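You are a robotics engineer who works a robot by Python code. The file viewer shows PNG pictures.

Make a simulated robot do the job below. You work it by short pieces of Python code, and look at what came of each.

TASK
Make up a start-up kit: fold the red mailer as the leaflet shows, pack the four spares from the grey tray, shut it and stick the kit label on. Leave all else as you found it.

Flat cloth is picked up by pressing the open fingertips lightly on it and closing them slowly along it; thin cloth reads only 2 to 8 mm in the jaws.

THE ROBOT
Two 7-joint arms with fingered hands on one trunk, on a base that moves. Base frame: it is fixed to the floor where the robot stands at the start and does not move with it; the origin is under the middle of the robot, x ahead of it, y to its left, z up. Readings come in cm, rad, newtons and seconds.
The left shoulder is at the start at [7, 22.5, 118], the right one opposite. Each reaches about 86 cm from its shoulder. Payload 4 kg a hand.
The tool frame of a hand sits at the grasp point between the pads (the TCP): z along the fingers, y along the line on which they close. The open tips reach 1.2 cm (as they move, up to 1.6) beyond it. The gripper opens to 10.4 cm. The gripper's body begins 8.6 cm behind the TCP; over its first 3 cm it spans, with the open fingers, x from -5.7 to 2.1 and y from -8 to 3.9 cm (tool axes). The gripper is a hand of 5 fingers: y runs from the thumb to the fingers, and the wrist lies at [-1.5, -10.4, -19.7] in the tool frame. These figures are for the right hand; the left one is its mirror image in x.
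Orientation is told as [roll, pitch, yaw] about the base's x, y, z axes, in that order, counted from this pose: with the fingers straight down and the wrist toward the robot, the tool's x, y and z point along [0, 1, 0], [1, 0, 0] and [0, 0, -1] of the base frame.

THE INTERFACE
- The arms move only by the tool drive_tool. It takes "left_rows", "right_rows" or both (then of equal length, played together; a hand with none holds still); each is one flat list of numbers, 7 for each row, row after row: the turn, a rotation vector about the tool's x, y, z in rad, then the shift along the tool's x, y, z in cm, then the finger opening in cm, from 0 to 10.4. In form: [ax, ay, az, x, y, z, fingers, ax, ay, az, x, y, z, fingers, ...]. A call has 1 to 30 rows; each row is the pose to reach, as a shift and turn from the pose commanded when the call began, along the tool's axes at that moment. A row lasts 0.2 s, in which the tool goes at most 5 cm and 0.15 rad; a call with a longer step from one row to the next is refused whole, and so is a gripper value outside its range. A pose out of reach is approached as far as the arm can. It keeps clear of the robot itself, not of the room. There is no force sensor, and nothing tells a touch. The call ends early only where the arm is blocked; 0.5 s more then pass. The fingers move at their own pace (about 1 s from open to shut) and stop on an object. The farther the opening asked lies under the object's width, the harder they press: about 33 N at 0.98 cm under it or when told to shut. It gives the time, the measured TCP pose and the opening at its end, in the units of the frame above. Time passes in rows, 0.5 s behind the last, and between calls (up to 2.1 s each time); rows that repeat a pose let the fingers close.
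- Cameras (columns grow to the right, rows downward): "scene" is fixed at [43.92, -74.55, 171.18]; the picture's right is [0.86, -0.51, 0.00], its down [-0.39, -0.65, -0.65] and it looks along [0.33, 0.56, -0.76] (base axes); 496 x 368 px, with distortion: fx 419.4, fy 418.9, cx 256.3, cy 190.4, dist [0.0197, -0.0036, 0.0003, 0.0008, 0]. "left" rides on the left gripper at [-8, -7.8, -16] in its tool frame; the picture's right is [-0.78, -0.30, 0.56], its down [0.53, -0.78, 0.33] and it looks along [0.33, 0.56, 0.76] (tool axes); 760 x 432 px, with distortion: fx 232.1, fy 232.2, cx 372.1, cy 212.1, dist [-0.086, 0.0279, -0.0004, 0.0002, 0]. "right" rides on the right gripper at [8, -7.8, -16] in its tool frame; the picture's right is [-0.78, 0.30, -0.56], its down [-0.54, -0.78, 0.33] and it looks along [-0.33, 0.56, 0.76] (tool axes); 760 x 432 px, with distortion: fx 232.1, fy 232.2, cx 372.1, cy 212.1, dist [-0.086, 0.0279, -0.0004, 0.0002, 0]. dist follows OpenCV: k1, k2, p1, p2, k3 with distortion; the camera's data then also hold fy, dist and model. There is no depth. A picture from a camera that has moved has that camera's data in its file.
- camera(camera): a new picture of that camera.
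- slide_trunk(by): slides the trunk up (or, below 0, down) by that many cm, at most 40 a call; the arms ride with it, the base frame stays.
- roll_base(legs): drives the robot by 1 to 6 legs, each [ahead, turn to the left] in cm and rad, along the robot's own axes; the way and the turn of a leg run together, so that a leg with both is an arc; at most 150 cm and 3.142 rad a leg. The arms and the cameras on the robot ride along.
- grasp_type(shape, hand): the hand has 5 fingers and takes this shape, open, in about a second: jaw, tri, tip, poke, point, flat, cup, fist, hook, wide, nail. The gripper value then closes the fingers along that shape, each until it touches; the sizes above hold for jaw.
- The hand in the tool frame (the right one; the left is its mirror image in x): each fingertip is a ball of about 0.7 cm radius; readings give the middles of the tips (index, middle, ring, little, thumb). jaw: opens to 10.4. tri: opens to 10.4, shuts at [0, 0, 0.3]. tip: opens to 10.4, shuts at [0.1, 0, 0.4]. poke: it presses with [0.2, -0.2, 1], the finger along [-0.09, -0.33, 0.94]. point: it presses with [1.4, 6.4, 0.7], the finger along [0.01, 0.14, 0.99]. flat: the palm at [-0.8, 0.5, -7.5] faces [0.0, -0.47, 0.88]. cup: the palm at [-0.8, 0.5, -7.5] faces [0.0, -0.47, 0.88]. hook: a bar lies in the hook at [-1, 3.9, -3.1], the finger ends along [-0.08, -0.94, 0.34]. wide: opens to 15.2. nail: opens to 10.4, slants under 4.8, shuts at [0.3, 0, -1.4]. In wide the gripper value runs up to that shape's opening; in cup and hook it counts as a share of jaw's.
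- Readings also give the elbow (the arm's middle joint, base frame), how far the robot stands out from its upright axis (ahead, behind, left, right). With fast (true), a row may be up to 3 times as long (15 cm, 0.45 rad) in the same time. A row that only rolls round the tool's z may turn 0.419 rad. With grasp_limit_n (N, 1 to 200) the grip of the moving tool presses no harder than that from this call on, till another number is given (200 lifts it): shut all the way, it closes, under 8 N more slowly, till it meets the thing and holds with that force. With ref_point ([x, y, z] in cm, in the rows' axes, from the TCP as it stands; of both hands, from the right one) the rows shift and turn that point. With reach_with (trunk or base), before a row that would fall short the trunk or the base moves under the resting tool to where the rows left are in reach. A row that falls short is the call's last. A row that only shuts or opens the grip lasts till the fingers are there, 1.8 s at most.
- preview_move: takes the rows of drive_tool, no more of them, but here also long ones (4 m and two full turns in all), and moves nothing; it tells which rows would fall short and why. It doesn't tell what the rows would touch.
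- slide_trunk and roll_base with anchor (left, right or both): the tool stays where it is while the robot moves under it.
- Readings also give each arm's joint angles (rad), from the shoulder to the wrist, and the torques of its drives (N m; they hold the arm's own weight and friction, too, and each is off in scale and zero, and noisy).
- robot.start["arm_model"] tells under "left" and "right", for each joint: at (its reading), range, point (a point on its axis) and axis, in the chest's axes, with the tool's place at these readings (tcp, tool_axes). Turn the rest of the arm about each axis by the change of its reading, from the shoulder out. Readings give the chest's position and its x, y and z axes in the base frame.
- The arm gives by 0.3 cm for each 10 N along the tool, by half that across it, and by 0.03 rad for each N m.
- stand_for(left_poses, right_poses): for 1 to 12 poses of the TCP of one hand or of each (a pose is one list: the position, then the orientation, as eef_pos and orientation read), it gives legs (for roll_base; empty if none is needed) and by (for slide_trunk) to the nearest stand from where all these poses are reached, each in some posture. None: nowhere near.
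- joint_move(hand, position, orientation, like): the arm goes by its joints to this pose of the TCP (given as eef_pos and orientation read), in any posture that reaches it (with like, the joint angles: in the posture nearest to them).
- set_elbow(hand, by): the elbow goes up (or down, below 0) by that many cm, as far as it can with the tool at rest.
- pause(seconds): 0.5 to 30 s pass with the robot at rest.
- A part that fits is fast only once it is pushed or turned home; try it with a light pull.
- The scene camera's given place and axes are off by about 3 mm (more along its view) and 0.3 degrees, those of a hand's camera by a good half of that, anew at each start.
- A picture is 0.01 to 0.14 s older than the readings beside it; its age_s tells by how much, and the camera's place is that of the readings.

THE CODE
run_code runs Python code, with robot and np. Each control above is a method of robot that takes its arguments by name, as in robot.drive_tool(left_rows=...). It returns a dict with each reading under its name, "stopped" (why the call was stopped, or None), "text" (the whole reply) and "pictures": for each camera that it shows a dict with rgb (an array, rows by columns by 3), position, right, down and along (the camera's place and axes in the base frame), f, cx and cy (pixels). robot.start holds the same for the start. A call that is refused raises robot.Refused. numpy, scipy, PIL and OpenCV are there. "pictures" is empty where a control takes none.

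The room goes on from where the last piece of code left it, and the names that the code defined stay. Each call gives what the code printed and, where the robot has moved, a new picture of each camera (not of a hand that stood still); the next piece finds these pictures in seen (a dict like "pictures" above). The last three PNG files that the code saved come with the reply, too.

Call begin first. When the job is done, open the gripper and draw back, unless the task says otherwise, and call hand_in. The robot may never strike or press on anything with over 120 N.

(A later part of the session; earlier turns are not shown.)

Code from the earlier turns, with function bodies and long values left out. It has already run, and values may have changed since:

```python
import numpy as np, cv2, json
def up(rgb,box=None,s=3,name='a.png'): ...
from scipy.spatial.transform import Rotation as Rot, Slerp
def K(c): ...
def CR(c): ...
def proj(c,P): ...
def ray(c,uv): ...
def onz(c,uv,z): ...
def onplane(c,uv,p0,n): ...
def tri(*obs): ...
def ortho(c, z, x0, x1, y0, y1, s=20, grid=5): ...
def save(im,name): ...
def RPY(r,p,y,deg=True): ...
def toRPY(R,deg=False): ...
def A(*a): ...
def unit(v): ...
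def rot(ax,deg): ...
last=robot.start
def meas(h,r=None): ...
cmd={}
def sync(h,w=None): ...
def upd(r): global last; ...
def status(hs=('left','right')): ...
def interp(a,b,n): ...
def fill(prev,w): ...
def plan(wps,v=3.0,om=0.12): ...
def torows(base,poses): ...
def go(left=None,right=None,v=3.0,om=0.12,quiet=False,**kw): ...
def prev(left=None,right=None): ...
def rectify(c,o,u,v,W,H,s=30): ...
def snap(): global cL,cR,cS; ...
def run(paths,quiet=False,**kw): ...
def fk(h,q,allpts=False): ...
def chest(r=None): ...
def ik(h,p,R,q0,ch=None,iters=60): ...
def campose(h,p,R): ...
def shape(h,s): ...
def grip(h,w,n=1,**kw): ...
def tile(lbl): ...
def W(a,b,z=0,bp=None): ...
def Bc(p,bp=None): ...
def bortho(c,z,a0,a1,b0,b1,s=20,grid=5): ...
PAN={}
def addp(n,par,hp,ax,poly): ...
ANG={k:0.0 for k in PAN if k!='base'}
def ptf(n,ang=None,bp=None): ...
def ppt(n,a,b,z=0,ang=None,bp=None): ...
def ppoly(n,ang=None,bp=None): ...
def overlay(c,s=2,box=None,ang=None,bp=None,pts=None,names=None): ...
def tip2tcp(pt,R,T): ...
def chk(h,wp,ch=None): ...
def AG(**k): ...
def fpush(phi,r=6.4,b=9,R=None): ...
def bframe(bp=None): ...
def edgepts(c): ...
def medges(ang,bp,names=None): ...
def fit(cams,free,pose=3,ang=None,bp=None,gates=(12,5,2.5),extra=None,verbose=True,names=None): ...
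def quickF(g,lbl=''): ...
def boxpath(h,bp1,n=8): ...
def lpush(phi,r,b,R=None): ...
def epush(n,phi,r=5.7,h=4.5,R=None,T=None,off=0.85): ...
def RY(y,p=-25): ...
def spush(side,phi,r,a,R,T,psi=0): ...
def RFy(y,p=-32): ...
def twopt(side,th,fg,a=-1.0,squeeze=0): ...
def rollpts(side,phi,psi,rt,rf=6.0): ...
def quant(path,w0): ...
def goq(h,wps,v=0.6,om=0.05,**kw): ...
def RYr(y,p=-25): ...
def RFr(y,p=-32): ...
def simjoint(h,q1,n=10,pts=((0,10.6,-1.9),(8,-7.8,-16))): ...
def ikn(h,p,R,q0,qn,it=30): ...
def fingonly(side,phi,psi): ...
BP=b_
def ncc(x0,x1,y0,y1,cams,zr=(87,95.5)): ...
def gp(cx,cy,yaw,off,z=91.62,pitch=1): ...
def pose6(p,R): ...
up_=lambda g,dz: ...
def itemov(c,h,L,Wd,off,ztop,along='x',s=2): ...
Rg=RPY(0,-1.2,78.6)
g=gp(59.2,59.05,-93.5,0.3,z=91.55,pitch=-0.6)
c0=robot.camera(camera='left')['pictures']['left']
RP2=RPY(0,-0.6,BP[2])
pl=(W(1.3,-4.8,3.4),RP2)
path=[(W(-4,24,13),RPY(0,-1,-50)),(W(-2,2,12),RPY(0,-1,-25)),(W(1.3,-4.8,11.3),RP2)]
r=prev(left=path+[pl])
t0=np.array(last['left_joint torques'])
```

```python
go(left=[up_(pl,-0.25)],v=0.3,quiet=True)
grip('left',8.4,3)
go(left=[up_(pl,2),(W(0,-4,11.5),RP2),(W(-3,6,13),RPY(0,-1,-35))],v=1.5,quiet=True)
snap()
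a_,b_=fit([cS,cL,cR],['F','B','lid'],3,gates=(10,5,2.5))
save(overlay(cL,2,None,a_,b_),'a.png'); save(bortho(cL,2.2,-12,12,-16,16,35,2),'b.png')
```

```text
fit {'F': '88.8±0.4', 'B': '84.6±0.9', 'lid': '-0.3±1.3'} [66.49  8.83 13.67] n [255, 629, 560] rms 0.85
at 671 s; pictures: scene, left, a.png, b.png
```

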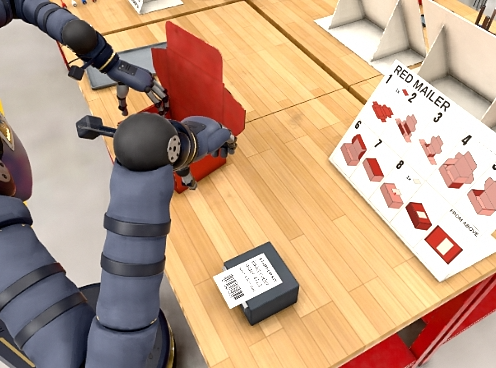

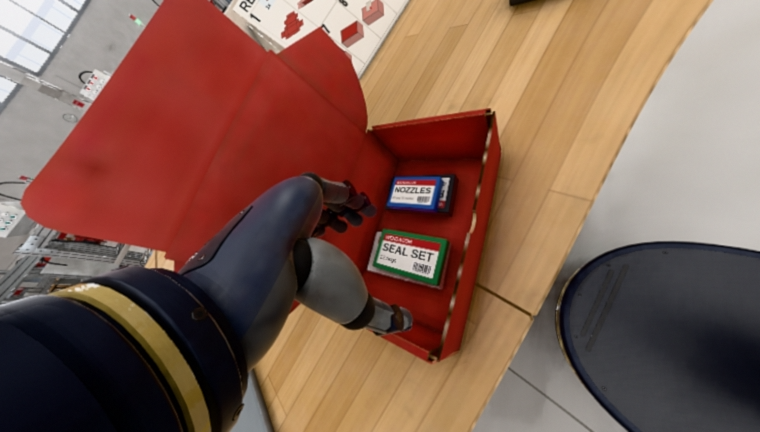

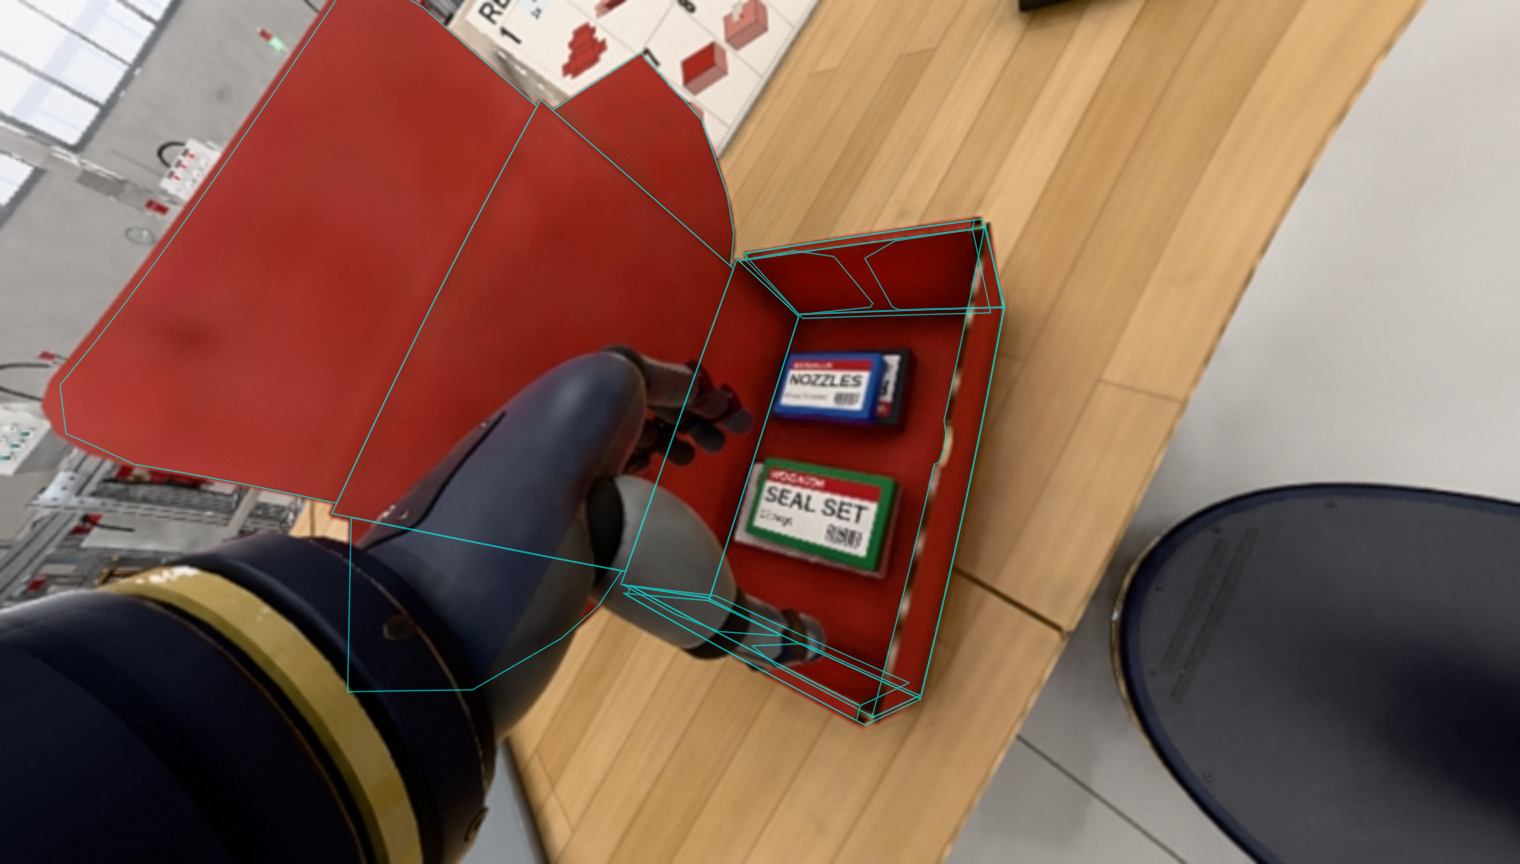

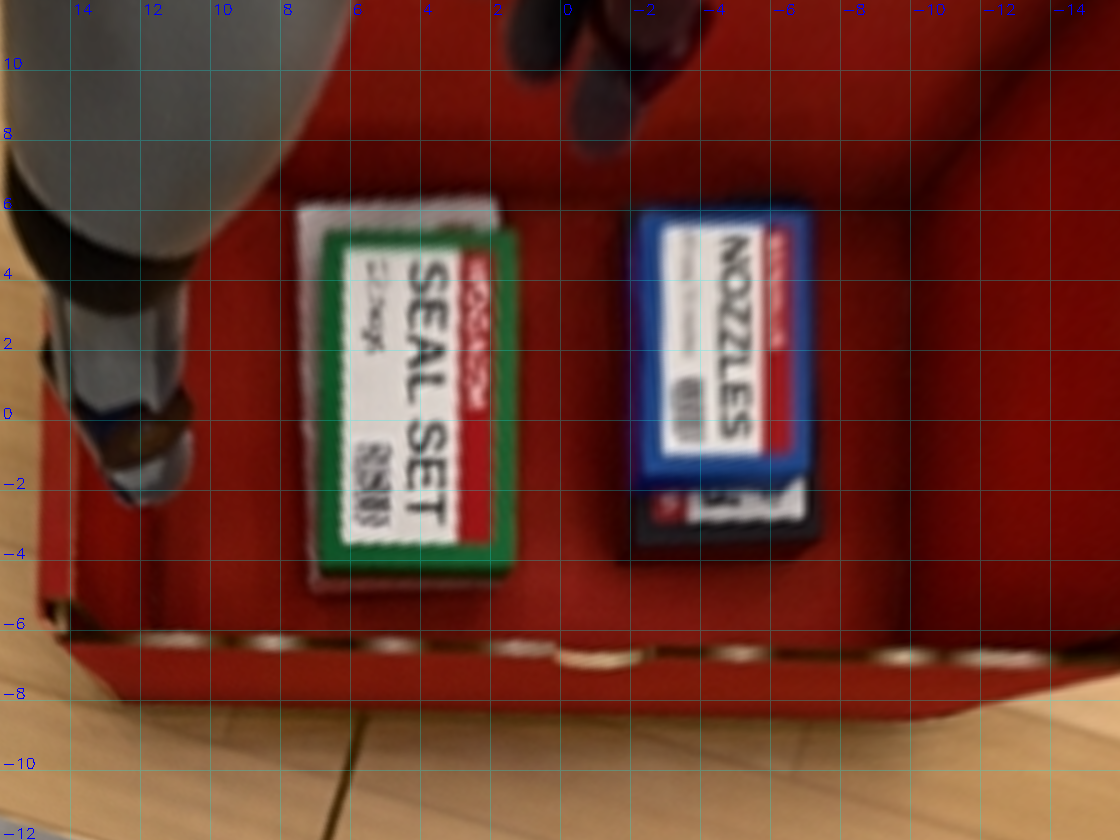

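```python
ANG.update(a_); BP=b_; ANG['lid']=0
go(left=[(W(-5,22,15),RPY(0,-10,-50)),(A(62,42,108),RPY(0,-25,-65))],quiet=True)
upd(robot.roll_base(legs=[[-7,0]],anchor='both')); sync('left'); sync('right')
shape('left','point'); shape('right','poke'); upd(robot.pause(seconds=0.5))
print(last['left_fingertips'],last['right_fingertips'])
TPL=np.array(last['left_fingertips'][0]); TK=np.array(last['right_fingertips'][0])
RK=Rot.from_rotvec(bframe()[1][:,0]*np.radians(-6)).as_matrix()@RPY(0,0,BP[2]+3)
path=[(A(60,-10,110),RPY(0,0,25)),(tip2tcp(W(-0.5,-0.45,12),RK,TK),RK),(tip2tcp(W(-0.5,-0.45,5.5),RK,TK),RK)]
r=prev(right=path+[(tip2tcp(W(-0.5,-0.45,0.5),RK,TK),RK)]); assert 'every row' in r['text']
go(right=path,v=2)
snap(); a_,b_=fit([cS,cL,cR],['F','B'],3,gates=(10,5,2.5))
save(bortho(cR,3.4,-12,12,-16,16,35,2),'b.png')
```

```text
[[-1.45, 6.12, -0.02], [0.98, -0.74, -5.71], [2.47, -0.98, -6.29], [3.67, -1.07, -6.68], [-1.71, 3.15, -2.67]] [[0.27, -0.03, 0.3], [-0.93, -0.28, -4.68], [-2.55, -0.75, -5.49], [-3.73, -0.89, -6.06], [0.62, -0.3, -4.14]]
every row is in reach
right fingertips at the last pose, as now bent (base frame): [[66.1, 8.3, 90.3], [66.0, 7.6, 95.4], [66.1, 6.0, 96.4], [66.3, 4.9, 97.1], [65.6, 8.9, 94.7]]
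right p [66.19  8.09 95.72] rpy [-6.1  0.3 16.8] w 0.0 err [-0.02  0.03 -0.11] [-0.1 -0.   0.2] q [ 0.89  0.09 -1.23  1.65  0.29 -1.55  0.94] elb [47.52, -23.54, 109.18]
t 685.5 chest [14.68, 0.08, 129.17] base [14.51, 0.02, -0.003]
fit {'F': '90.2±0.3', 'B': '83.8±0.2'} [66.29  8.62 13.74] n [295, 342, 666] rms 0.87
at 686 s; pictures: scene, right, left, b.png
```

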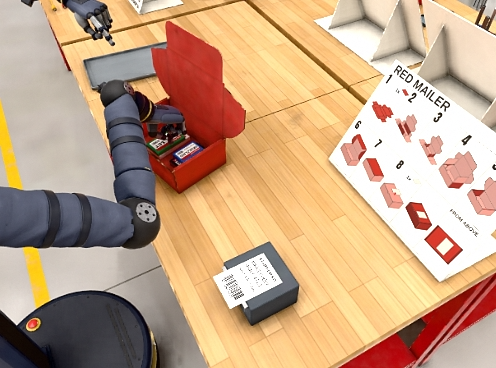

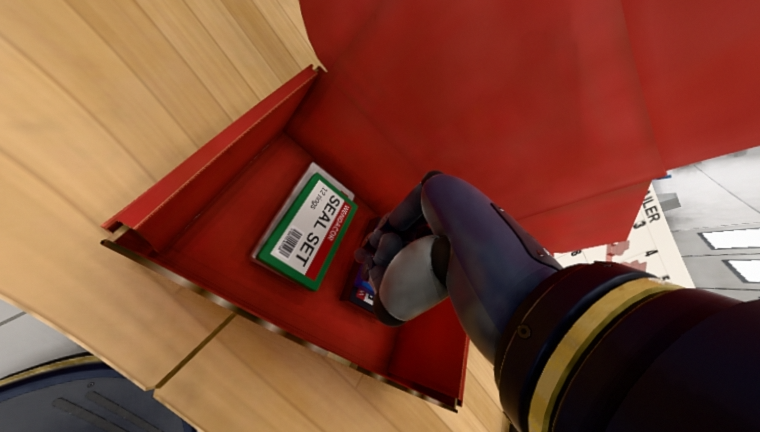

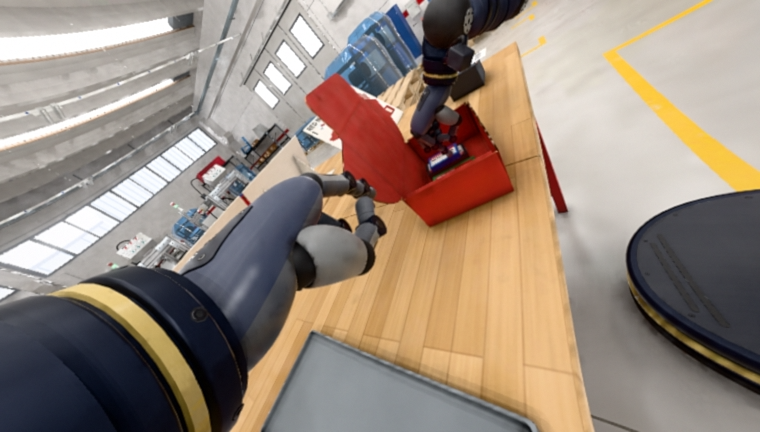

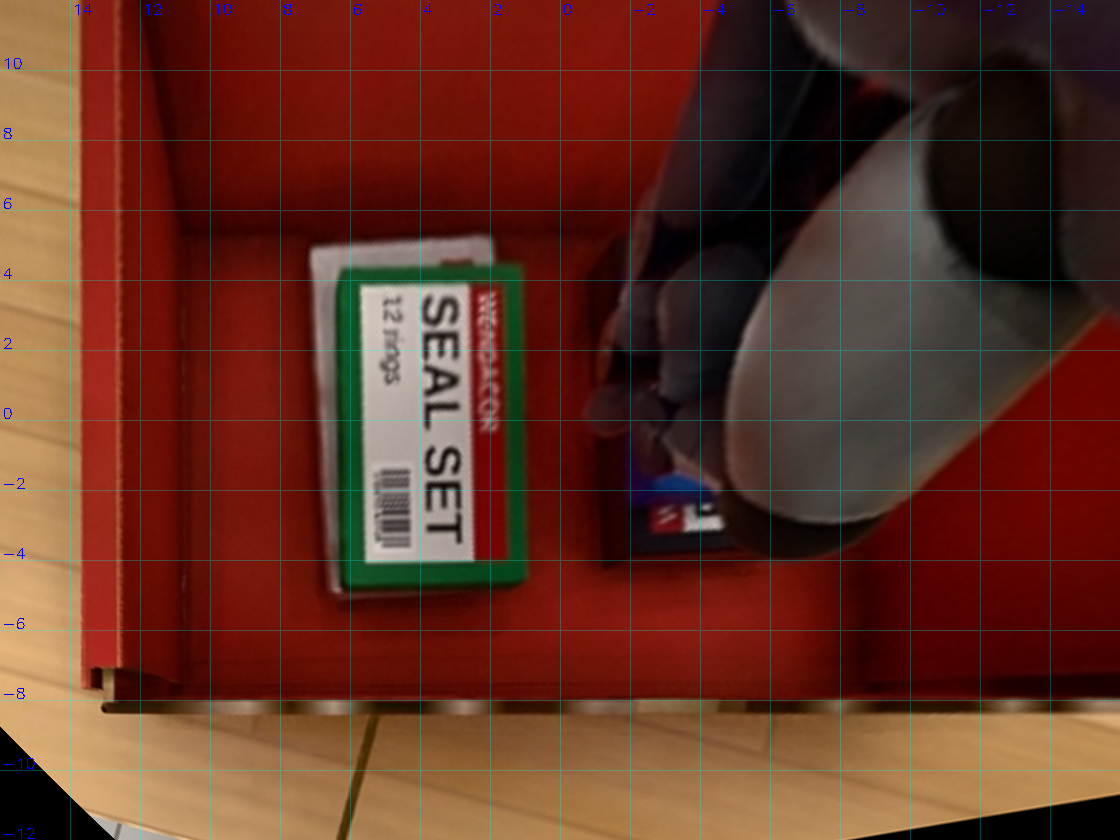

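```python
ANG.update(a_); BP=b_
print(BP, ANG)
status()
snap()
import inspect
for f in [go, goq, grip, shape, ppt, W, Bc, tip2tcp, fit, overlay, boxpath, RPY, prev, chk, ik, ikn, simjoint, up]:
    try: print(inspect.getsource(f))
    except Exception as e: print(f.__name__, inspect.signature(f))
print(PAN)
up(cS['rgb'],(0,0,496,368),2,'s.png')
save(cL['rgb'],'l.png'); save(cR['rgb'],'r.png')
```

```text
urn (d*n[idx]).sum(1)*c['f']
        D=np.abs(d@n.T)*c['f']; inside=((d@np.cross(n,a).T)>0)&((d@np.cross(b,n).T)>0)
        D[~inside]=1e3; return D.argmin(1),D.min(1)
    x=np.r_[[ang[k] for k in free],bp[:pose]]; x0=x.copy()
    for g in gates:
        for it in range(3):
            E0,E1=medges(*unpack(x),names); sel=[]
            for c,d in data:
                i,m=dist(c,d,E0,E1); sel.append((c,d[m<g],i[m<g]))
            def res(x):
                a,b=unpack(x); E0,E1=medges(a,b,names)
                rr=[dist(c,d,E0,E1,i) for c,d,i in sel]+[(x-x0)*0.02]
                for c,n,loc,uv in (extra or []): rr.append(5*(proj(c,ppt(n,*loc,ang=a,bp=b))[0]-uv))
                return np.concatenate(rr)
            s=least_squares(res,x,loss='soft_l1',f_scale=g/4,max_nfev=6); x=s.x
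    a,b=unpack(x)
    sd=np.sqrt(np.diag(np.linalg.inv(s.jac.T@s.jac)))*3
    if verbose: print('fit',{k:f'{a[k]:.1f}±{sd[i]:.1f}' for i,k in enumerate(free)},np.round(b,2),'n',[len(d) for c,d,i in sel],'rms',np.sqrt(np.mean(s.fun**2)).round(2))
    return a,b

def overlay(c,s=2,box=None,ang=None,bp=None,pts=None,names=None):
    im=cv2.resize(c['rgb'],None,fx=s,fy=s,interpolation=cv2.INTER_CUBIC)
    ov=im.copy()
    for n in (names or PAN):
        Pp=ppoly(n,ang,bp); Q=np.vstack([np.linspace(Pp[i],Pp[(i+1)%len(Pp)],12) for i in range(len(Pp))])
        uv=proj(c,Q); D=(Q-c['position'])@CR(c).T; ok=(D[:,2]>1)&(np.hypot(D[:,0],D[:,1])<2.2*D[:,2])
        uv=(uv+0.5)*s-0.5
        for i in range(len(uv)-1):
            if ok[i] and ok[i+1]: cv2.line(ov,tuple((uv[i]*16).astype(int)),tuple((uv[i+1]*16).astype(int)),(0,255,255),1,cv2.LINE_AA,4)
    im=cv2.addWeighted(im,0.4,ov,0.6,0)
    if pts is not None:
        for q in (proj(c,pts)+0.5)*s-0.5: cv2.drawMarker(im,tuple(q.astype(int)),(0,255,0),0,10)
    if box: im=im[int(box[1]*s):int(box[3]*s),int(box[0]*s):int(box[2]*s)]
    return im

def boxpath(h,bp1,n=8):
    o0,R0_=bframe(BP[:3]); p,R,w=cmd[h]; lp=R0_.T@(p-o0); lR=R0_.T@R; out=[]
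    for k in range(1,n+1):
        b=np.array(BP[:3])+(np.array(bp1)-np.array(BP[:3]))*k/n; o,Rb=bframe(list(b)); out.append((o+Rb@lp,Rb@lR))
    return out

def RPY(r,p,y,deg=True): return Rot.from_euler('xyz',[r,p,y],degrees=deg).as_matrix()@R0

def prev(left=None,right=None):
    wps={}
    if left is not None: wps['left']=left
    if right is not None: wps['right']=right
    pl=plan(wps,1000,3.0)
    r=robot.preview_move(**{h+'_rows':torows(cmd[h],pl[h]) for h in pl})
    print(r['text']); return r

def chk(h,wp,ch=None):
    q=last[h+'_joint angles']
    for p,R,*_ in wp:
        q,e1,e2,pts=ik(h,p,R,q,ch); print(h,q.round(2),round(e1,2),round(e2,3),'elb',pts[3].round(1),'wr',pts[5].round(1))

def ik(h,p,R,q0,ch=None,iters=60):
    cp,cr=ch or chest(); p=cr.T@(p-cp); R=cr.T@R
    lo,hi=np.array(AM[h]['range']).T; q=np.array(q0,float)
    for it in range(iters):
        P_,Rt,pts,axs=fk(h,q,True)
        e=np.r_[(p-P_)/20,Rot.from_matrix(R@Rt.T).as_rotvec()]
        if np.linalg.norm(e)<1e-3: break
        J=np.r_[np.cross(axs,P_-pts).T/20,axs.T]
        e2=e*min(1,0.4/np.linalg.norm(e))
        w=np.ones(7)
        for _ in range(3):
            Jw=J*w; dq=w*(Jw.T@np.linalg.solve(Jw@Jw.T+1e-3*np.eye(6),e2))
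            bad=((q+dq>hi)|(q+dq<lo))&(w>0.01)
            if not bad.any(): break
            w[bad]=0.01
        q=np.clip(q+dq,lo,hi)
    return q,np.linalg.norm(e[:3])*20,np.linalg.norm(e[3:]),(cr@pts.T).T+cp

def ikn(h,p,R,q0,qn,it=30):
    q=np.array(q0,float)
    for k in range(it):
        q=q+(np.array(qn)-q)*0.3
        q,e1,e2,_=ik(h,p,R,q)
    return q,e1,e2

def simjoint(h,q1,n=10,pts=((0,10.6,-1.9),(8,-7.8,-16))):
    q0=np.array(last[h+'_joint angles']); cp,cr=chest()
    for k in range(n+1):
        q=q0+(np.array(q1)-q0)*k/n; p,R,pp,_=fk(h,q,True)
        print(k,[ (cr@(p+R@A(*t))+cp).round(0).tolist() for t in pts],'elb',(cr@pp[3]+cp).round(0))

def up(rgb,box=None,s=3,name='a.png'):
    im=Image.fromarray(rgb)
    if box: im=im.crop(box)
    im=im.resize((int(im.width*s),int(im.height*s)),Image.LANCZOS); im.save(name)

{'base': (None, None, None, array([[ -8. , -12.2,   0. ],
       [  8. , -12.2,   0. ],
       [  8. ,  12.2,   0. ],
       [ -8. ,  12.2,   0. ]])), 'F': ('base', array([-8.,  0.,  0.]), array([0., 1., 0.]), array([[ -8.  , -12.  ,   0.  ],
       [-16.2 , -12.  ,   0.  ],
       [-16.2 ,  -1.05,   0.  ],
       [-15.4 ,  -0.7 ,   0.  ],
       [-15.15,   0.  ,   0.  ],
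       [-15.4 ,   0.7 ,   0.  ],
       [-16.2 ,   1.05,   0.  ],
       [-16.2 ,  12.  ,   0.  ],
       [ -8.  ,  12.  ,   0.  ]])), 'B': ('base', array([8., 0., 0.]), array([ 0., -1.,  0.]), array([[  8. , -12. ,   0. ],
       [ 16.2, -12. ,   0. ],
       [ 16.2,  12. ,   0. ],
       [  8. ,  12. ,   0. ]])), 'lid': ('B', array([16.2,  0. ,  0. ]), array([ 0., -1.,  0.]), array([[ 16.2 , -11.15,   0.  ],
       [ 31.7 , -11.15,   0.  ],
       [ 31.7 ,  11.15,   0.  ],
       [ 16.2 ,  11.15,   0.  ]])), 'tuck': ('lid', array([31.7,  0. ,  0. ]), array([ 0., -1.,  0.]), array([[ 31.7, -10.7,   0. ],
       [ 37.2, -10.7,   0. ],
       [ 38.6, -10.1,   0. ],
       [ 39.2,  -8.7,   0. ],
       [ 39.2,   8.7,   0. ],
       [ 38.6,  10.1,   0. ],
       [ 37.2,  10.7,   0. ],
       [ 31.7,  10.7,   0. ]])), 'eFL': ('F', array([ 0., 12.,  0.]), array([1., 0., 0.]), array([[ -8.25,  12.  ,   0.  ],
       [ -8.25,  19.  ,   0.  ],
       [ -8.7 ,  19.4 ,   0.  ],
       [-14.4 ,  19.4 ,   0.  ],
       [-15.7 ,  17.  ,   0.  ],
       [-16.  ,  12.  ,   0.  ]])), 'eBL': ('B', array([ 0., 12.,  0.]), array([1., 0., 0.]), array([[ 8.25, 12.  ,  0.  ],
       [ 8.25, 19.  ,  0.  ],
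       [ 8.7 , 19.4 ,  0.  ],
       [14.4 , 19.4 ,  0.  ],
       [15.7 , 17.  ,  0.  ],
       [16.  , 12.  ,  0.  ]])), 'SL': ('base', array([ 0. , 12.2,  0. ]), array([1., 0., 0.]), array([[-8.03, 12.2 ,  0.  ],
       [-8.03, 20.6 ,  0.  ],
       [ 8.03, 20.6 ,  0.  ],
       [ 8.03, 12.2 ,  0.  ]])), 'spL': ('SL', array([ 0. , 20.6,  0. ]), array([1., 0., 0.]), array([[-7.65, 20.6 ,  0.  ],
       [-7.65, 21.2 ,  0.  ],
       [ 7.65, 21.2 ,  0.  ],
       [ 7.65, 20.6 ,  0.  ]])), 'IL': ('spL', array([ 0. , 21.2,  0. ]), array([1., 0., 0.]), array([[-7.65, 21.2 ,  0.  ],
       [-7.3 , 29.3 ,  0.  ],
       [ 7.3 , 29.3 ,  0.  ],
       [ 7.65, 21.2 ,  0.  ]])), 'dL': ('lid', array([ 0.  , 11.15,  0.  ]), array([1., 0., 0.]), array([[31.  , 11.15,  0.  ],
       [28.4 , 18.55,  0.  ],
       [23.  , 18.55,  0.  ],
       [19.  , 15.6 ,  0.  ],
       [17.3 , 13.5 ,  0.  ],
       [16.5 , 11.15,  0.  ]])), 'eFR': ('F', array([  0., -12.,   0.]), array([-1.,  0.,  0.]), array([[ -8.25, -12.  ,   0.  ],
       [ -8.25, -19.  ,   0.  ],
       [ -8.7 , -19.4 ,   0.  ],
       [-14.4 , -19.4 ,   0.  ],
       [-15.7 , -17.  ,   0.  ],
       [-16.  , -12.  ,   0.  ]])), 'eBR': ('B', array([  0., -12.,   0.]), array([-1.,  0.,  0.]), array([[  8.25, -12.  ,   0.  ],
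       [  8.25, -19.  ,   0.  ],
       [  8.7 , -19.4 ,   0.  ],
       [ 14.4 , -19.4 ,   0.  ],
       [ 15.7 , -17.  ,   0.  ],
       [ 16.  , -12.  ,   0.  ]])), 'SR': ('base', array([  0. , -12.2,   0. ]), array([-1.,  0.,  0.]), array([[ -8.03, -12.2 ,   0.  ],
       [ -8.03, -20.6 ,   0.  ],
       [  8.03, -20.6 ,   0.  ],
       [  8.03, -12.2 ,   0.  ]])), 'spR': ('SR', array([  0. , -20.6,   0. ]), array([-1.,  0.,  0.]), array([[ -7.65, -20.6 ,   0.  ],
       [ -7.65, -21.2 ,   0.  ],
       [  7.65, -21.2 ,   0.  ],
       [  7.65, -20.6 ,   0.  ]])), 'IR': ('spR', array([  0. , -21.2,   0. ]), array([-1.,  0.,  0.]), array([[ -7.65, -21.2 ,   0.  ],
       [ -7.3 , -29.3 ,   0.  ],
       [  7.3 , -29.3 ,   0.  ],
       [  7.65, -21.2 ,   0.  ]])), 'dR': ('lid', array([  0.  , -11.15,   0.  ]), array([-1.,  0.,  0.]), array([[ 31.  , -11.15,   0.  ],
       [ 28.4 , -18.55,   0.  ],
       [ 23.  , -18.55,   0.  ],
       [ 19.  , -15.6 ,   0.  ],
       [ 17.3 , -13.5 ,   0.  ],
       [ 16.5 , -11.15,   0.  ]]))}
at 686 s; pictures: s.png, l.png, r.png
```

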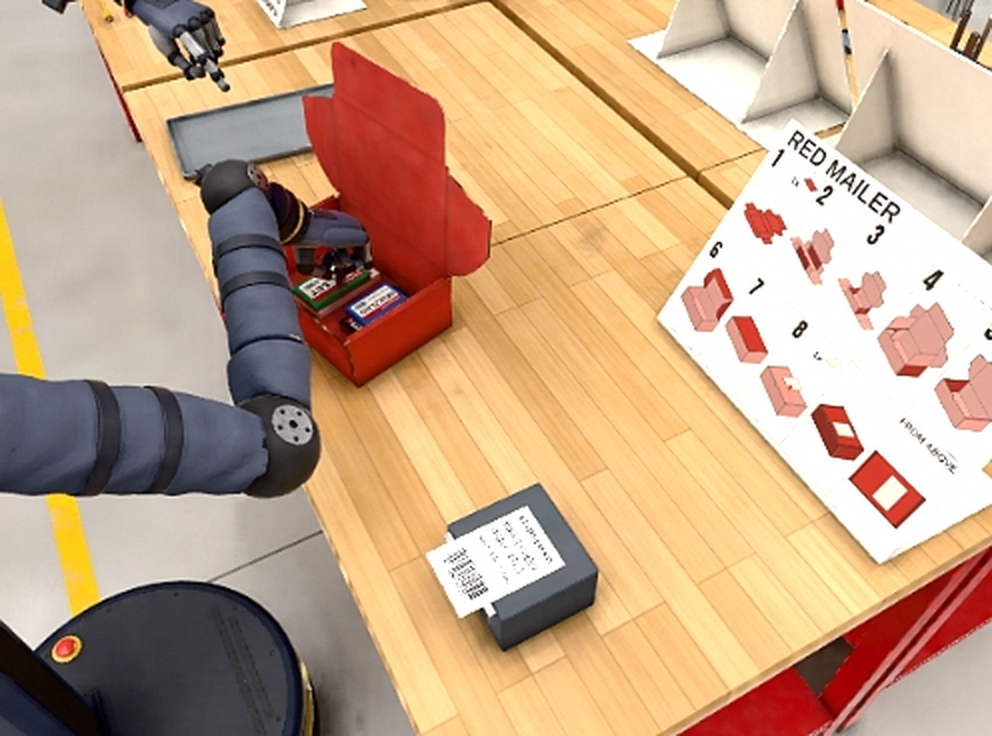

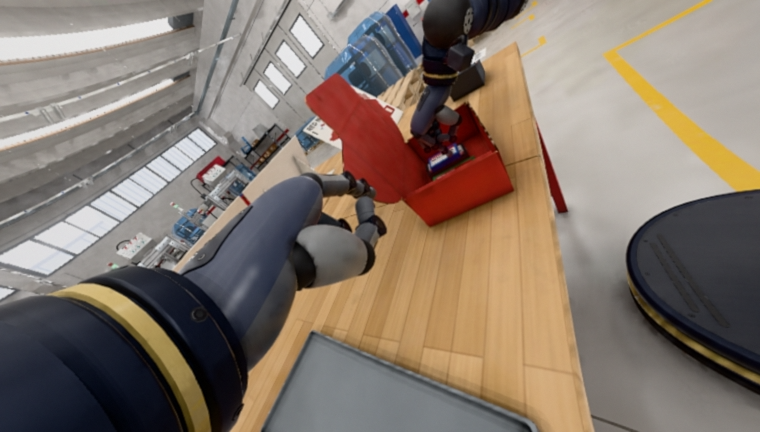

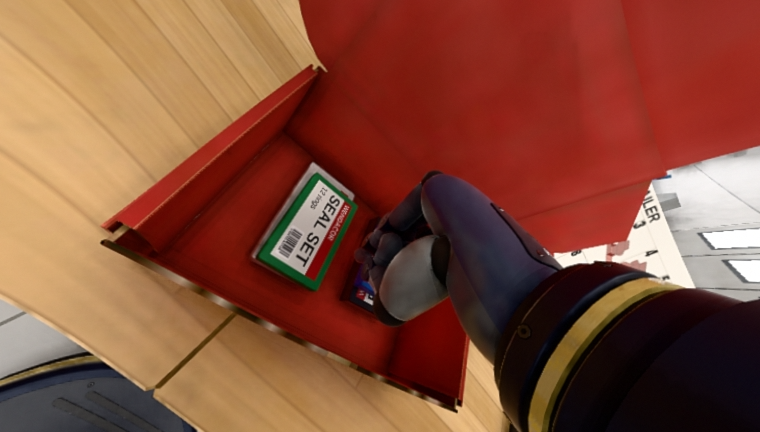

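```python
print(BP, ANG)
status()
print(toRPY(cmd['right'][1]), cmd['right'][0], cmd['right'][2], cmd['left'][2])
print(last['left_joint angles'], last['right_joint angles'])
```

```text
[np.float64(66.29097338349277), np.float64(8.618259047637249), np.float64(13.736371448668665)] {'F': np.float64(90.2051559485893), 'B': np.float64(83.78177410488202), 'lid': 0, 'tuck': 0.0, 'eFL': 90, 'eBL': 90, 'SL': np.float64(89.19641042162793), 'spL': 90, 'IL': 90, 'dL': 0, 'eFR': 90, 'eBR': 90, 'SR': 90, 'spR': 90, 'IR': 90, 'dR': 0.0}
left p [ 62.26  42.01 108.07] rpy [  0.1 -25.1 -64.4] w 0.0 err [-0.02  0.01  0.01] [0. 0. 0.] q [ 1.28  1.5  -1.49  1.45  2.7  -1.12 -1.58] elb [25.81, 55.39, 128.3]
right p [66.19  8.09 95.72] rpy [-6.1  0.3 16.8] w 0.0 err [-0.02  0.03 -0.11] [-0.1 -0.   0.2] q [ 0.89  0.09 -1.23  1.65  0.29 -1.55  0.94] elb [47.52, -23.54, 109.18]
t 685.5 chest [14.68, 0.08, 129.17] base [14.51, 0.02, -0.003]
[-0.10457729  0.00547062  0.29059485] [66.20877877  8.06069888 95.82637646] 0.0 0.0
[1.276, 1.497, -1.492, 1.454, 2.704, -1.121, -1.585] [0.887, 0.093, -1.23, 1.646, 0.29, -1.552, 0.942]
at 686 s; pictures: none, as the robot has not moved
```

```python
RK=cmd['right'][1]
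print(Bc(cmd['right'][0]+RK@A(*TK)))
go(right=[(tip2tcp(W(-0.5,-0.3,1.8),RK,TK),RK,0)],v=1.0)
go(right=[(tip2tcp(W(-0.5,-0.3,0.9),RK,TK),RK,0)],v=0.4)
p,R=meas('right'); print(Bc(p+R@A(*TK)))
go(right=[(tip2tcp(W(-0.5,-0.3,0.15),RK,TK),RK,0)],v=0.3)
p,R=meas('right'); print(Bc(p+R@A(*TK)))
snap(); save(cR['rgb'],'r.png')
```

```text
[-0.25604082 -0.28680898  5.5       ]
right p [65.91  7.97 91.95] rpy [-6.1  0.3 16.8] w 0.0 err [-0.06 -0.02 -0.18] [-0.1 -0.   0.2] q [ 0.83  0.1  -1.26  1.6   0.24 -1.48  0.96] elb [46.26, -23.82, 107.48]
t 686.8 chest [14.69, 0.08, 129.17] base [14.51, 0.02, -0.003]
right p [66.05  8.08 91.42] rpy [-6.  -0.1 16.9] w 0.0 err [0.08 0.09 0.19] [ 0.1 -0.3  0.3] q [ 0.82  0.1  -1.26  1.59  0.23 -1.46  0.96] elb [46.47, -23.84, 107.22]
t 687.8 chest [14.59, 0.07, 129.39] base [14.51, 0.02, -0.003]
[-0.40463245 -0.2302475   1.09356169]
right p [66.11  7.96 91.28] rpy [-5.8 -0.6 16.7] w 0.0 err [ 0.14 -0.03  0.8 ] [ 0.5 -0.8  0.1] q [ 0.82  0.1  -1.26  1.58  0.22 -1.44  0.96] elb [46.28, -23.7, 107.16]
t 688.9 chest [14.47, -0.11, 129.35] base [14.51, 0.02, -0.003]
[-0.37125985 -0.3598055   0.95402148]
at 689 s; pictures: scene, right, r.png
```

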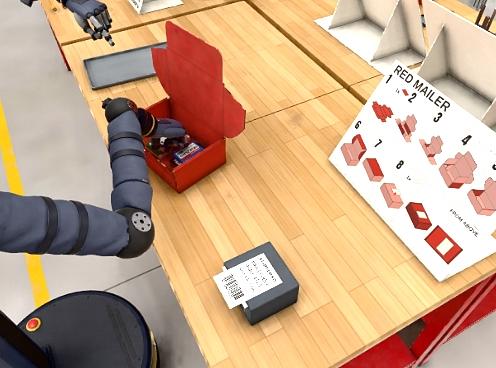

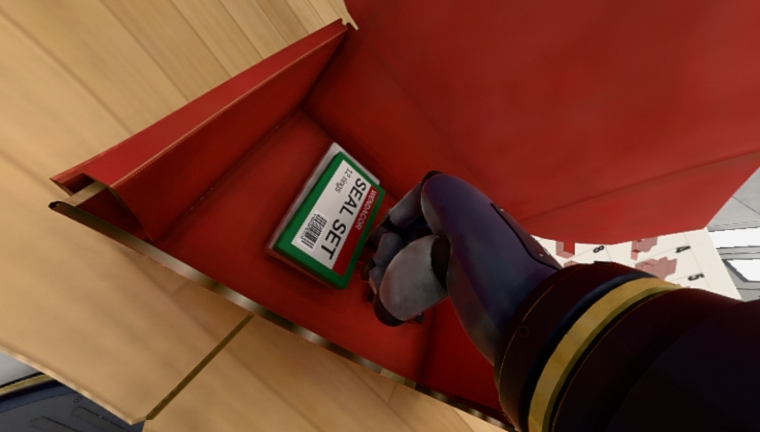

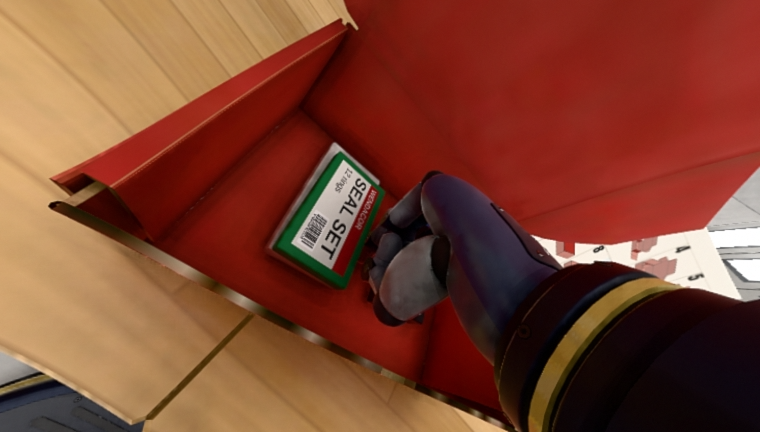

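```python
th=BP[2]
RL=RPY(0,-45,th-95)
def dpush(n,angle,a=23.6,r=5.6,off=-0.85,**kw):
    s=1 if n=='dL' else -1
    return ppt(n,a,s*(11.15+r),off,ang=AG(**{n:angle},**kw))
for an in [0,30,60,90,100]: print(an,Bc(dpush('dL',an)).round(1))
w0=[(tip2tcp(W(11.5,25,16),RL,TPL),RL,0),(tip2tcp(dpush('dL',0,off=-2.2),RL,TPL),RL,0)]
w1=[(tip2tcp(dpush('dL',an),RL,TPL),RL,0) for an in range(0,101,20)]
chk('left',w0+w1)
r=prev(left=w0+w1)
```

```text
0 [10.5 16.8 15.6]
30 [ 7.6 16.4 15.9]
60 [ 5.3 14.7 16.1]
90 [ 4.1 12.  16.3]
100 [ 4.1 11.  16.3]
left [ 0.97  0.68 -0.23  0.33  1.9  -1.9  -1.84] 1.17 0.061 elb [ 43.8  42.9 116.3] wr [ 68.5  60.4 109.2]
left [ 1.01  0.55 -0.26  0.29  1.88 -1.84 -1.84] 0.02 0.0 elb [ 46.6  39.2 116. ] wr [ 72.8  53.5 107.6]
left [ 0.86  0.59 -0.2   0.55  1.93 -1.8  -1.72] 0.0 0.0 elb [ 43.7  40.4 112.8] wr [ 71.6  53.2 107.8]
left [ 0.73  0.62 -0.15  0.77  1.98 -1.75 -1.62] 0.0 0.0 elb [ 40.9  41.3 110.5] wr [ 69.7  52.7 108. ]
left [ 0.62  0.63 -0.12  0.93  2.01 -1.7  -1.56] 0.0 0.0 elb [ 38.6  41.8 108.8] wr [ 68.1  51.5 108.2]
left [ 0.55  0.64 -0.1   1.06  2.03 -1.65 -1.5 ] 0.0 0.0 elb [ 37.   41.9 107.6] wr [ 67.   49.9 108.4]
left [ 0.5   0.62 -0.09  1.15  2.02 -1.61 -1.47] 0.0 0.0 elb [ 36.1  41.6 106.8] wr [ 66.5  48.  108.5]
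left [ 0.49  0.6  -0.1   1.2   2.01 -1.57 -1.44] 0.0 0.0 elb [ 36.1  40.9 106.3] wr [ 66.6  46.1 108.5]
left hand would fall short: row 1, 2 (row 1: the arm is stretched; short by 1.4 cm and 0.052 rad; another posture of the arm reaches the last pose; with reach_with the robot looks for a place from which the rows are in reach)
left fingertips at the last pose, as now bent (base frame): [[67.6, 20.3, 106.3], [68.6, 29.5, 105.4], [70.0, 30.3, 105.7], [71.2, 30.8, 105.9], [66.7, 24.3, 106.0]]
at 689 s; pictures: scene
```

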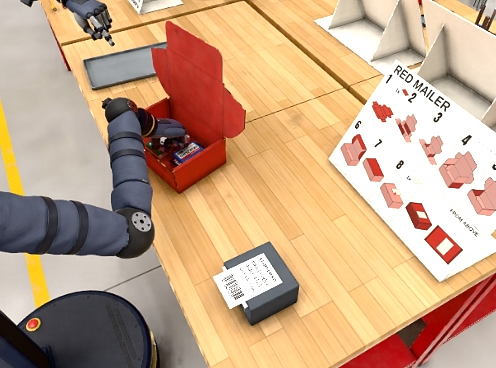

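```python
RL=RPY(0,-30,th-86)
w0=[(tip2tcp(W(11.2,23,16),RL,TPL),RL,0),(tip2tcp(dpush('dL',0,off=-1.8),RL,TPL),RL,0)]
w1=[(tip2tcp(dpush('dL',an),RL,TPL),RL,0) for an in range(0,101,20)]
chk('left',w0+w1)
r=prev(left=w0+w1)
if 'every row' in r['text']:
    go(left=w0[:1],v=2.5)
    snap()
    a_,b_=fit([cS,cL,cR],['B','lid','dL','dR','tuck'],3,ANG,bp=BP)
    save(overlay(cL,2,(200,20,620,300),a_,b_,pts=[meas('left')[0]+meas('left')[1]@A(*TPL)]),'l.png')
    save(overlay(cS,3,(60,0,300,220),a_,b_),'s.png')
```

```text
left [ 1.23  1.06 -1.51  0.89  2.8  -1.34 -1.79] 0.01 0.0 elb [ 38.2  50.3 123.5] wr [ 67.1  57.6 114.8]
left [ 1.23  1.02 -1.52  1.03  2.79 -1.18 -1.73] 0.01 0.0 elb [ 39.2  49.6 123.2] wr [ 68.9  51.6 114.2]
left [ 1.23  1.06 -1.52  1.09  2.79 -1.15 -1.73] 0.0 0.0 elb [ 38.3  50.2 123.4] wr [ 68.   51.3 114.3]
left [ 1.22  1.12 -1.52  1.21  2.79 -1.1  -1.72] 0.0 0.0 elb [ 36.5  51.3 123.9] wr [ 66.1  50.8 114.6]
left [ 1.21  1.17 -1.52  1.32  2.79 -1.04 -1.71] 0.0 0.0 elb [ 35.   52.1 124.3] wr [ 64.5  49.7 114.8]
left [ 1.21  1.2  -1.53  1.41  2.78 -0.97 -1.69] 0.0 0.0 elb [ 34.2  52.5 124.6] wr [ 63.4  48.1 114.9]
left [ 1.21  1.21 -1.53  1.48  2.76 -0.91 -1.66] 0.0 0.0 elb [ 34.1  52.6 124.7] wr [ 62.9  46.2 115. ]
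left [ 1.22  1.19 -1.54  1.52  2.75 -0.86 -1.63] 0.0 0.0 elb [ 34.6  52.3 124.5] wr [ 63.1  44.2 115. ]
every row is in reach
left fingertips at the last pose, as now bent (base frame): [[67.6, 20.3, 106.3], [67.2, 29.4, 107.8], [68.5, 30.4, 108.1], [69.6, 31.0, 108.5], [66.1, 24.0, 107.1]]
left p [ 71.24  39.05 102.92] rpy [ -0.2 -29.8 -72.1] w 0.0 err [-0.24 -0.05 -0.  ] [0.2 0.2 0. ] q [ 1.12  1.06 -1.3   0.91  2.67 -1.36 -1.73] elb [38.28, 50.42, 122.25]
t 690.5 chest [14.38, 0.03, 129.37] base [14.51, 0.02, -0.003]
fit {'B': '82.6±0.6', 'lid': '1.9±1.0', 'dL': '-0.1±0.8', 'dR': '1.0±1.1', 'tuck': '-0.4±1.8'} [66.38  8.6  13.79] n [310, 432, 752] rms 0.89
at 690 s; pictures: scene, left, l.png, s.png
```

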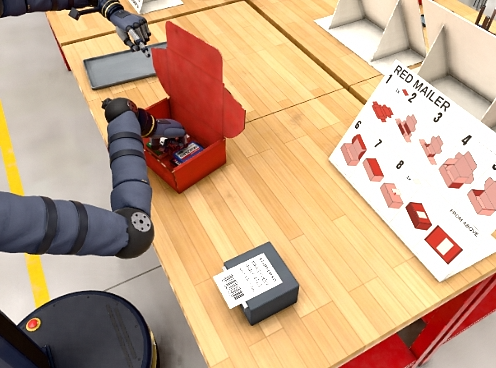

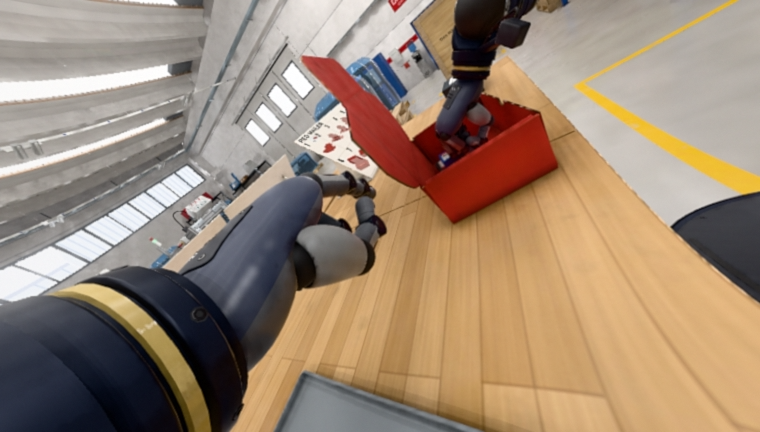

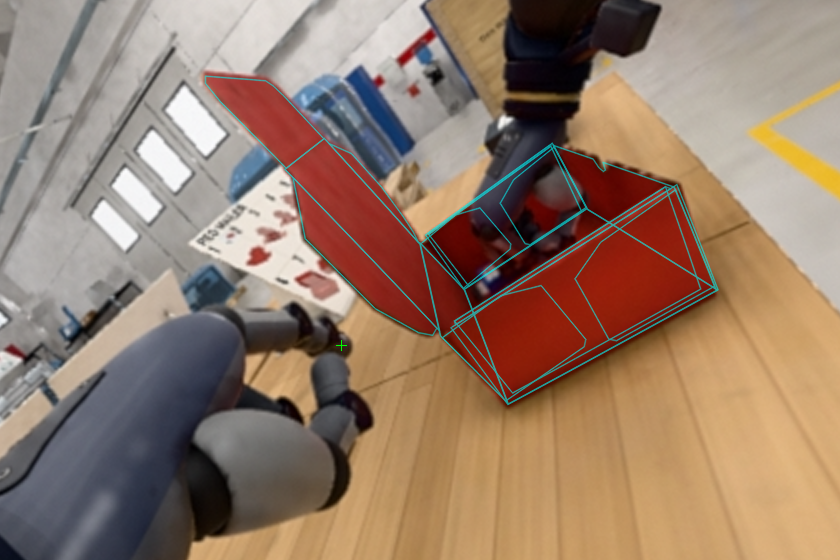

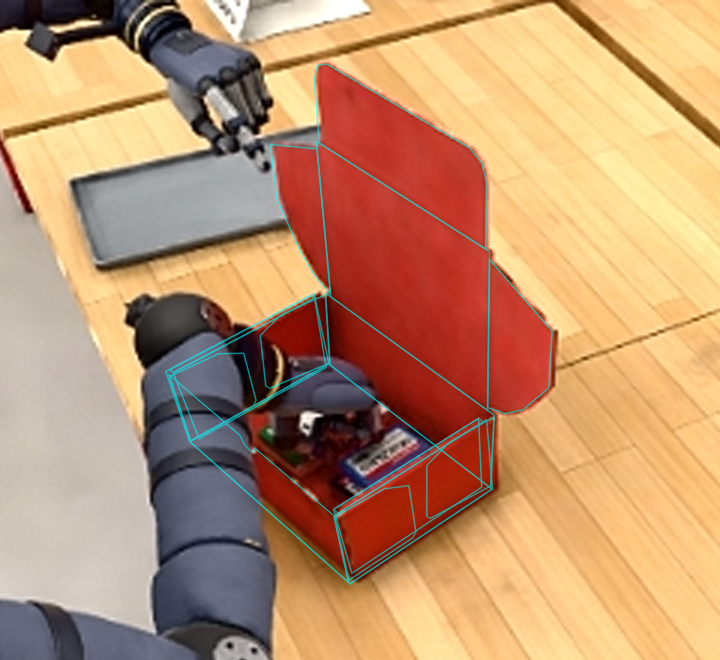

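```python
ANG.update(a_); BP=b_; ANG.update(dL=0,dR=0,tuck=0)
go(left=[(tip2tcp(dpush('dL',0,off=-1.8),RL,TPL),RL,0)],v=1.5,quiet=True)
go(left=[(tip2tcp(dpush('dL',an),RL,TPL),RL,0) for an in range(0,36,5)],v=0.6)
snap()
a_,b_=fit([cS,cL,cR],['B','lid','dL','dR','tuck'],3,AG(dL=20,B=88),bp=BP)
save(overlay(cL,2,(200,20,620,300),a_,b_,pts=[meas('left')[0]+meas('left')[1]@A(*TPL)]),'l.png')
save(overlay(cS,3,(60,0,300,220),a_,b_),'s.png')
```

```text
left p [ 69.43  31.81 102.61] rpy [ -0.2 -29.8 -71.9] w 9.59 err [ 0.11  0.24 -0.2 ] [0.2 0.2 0.3] q [ 0.9   1.12 -1.04  1.28  2.53 -1.12 -1.56] elb [34.69, 51.42, 120.2]
t 694.8 chest [14.58, 0.05, 129.39] base [14.51, 0.02, -0.003]
fit {'B': '82.7±1.1', 'lid': '11.9±1.6', 'dL': '15.6±1.5', 'dR': '5.2±1.2', 'tuck': '2.6±1.8'} [66.32  8.7  13.68] n [302, 390, 712] rms 0.94
at 695 s; pictures: scene, left, l.png, s.png
```

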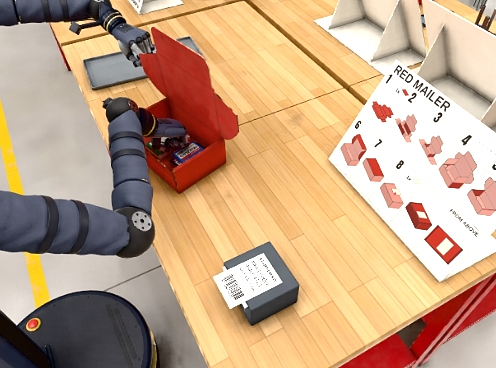

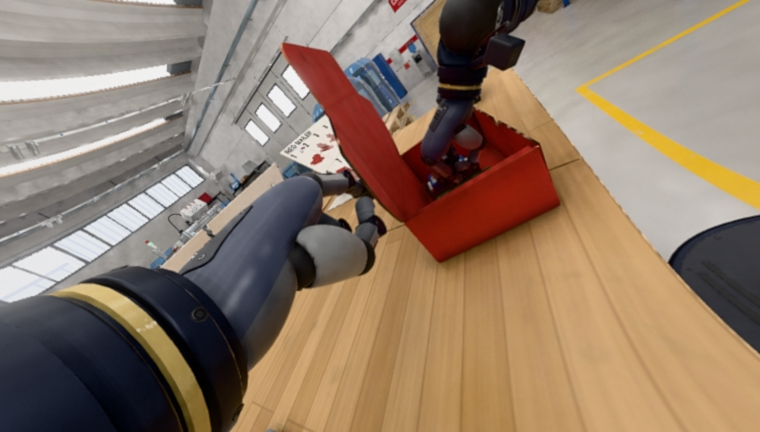

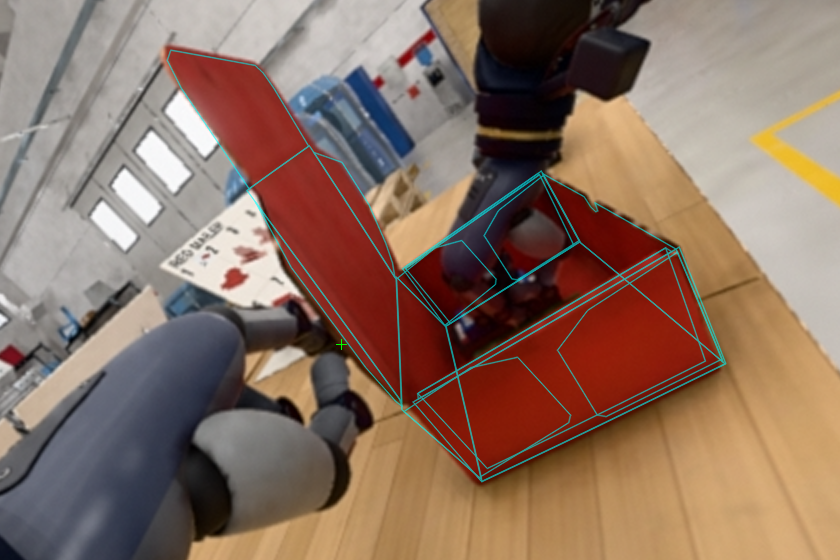

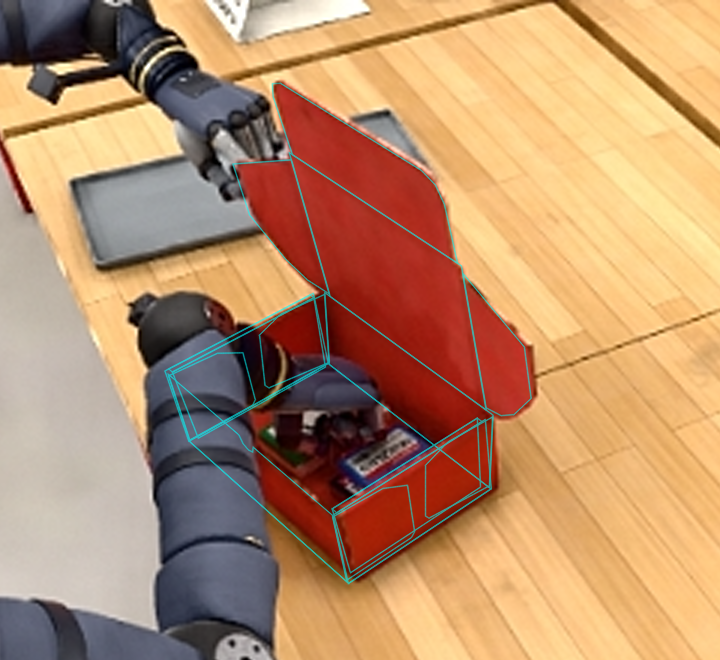

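```python
print(last['left fingertips'] if 'left fingertips' in last else [k for k in last])
p,R=meas('left'); print(Bc(p+R@A(*TPL)))
for an in range(20,61,10): print(Bc(dpush('dL',an,lid=11)).round(1))
go(left=[(tip2tcp(dpush('dL',an,lid=11),RL,TPL),RL,0) for an in range(25,61,5)],v=0.6)
def look(g,free=['B','lid','dL','dR','tuck'],h='left',T=None,cams=None,box=(200,20,620,300)):
    global a_,b_
    snap()
    a_,b_=fit(cams or [cS,cL,cR],free,3,g,bp=BP)
    c=cL if h=='left' else cR
    save(overlay(c,2,box,a_,b_,pts=None if T is None else [meas(h)[0]+meas(h)[1]@A(*T)]),'l.png')
    save(overlay(cS,3,(60,0,300,220),a_,b_),'s.png')
look(AG(dL=55,lid=12),T=TPL)
```

```text
['stopped', 'text', 'time', 'left_eef_pos', 'left_orientation', 'left_width', 'left_shape', 'left_fingertips', 'left_joint angles', 'left_joint torques', 'left_elbow', 'right_eef_pos', 'right_orientation', 'right_width', 'right_shape', 'right_fingertips', 'right_joint angles', 'right_joint torques', 'right_elbow', "left joints allow a turn about the tool's z of", 'trunk travel left (down, up)', 'robot x, y, heading', 'stands out', 'chest position', 'chest axes', 'pictures']
[ 7.45057745 16.41889204 15.67203776]
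[ 7.5 16.7 15.6]
[ 6.5 16.4 15.5]
[ 5.6 16.  15.5]
[ 4.8 15.4 15.4]
[ 4.2 14.7 15.4]
left p [ 66.86  29.61 102.21] rpy [ -0.3 -29.9 -71.6] w 9.59 err [ 0.17  0.27 -0.1 ] [0.1 0.3 0.5] q [ 0.82  1.19 -1.03  1.45  2.55 -1.01 -1.55] elb [32.14, 52.74, 120.73]
t 696.8 chest [14.55, 0.04, 129.39] base [14.51, 0.02, -0.003]
fit {'B': '59.8±1.6', 'lid': '41.4±2.6', 'dL': '45.3±1.4', 'dR': '48.8±3.9', 'tuck': '24.3±3.2'} [65.49  8.67 17.43] n [188, 386, 463] rms 1.07
at 697 s; pictures: scene, right, left, l.png, s.png
```

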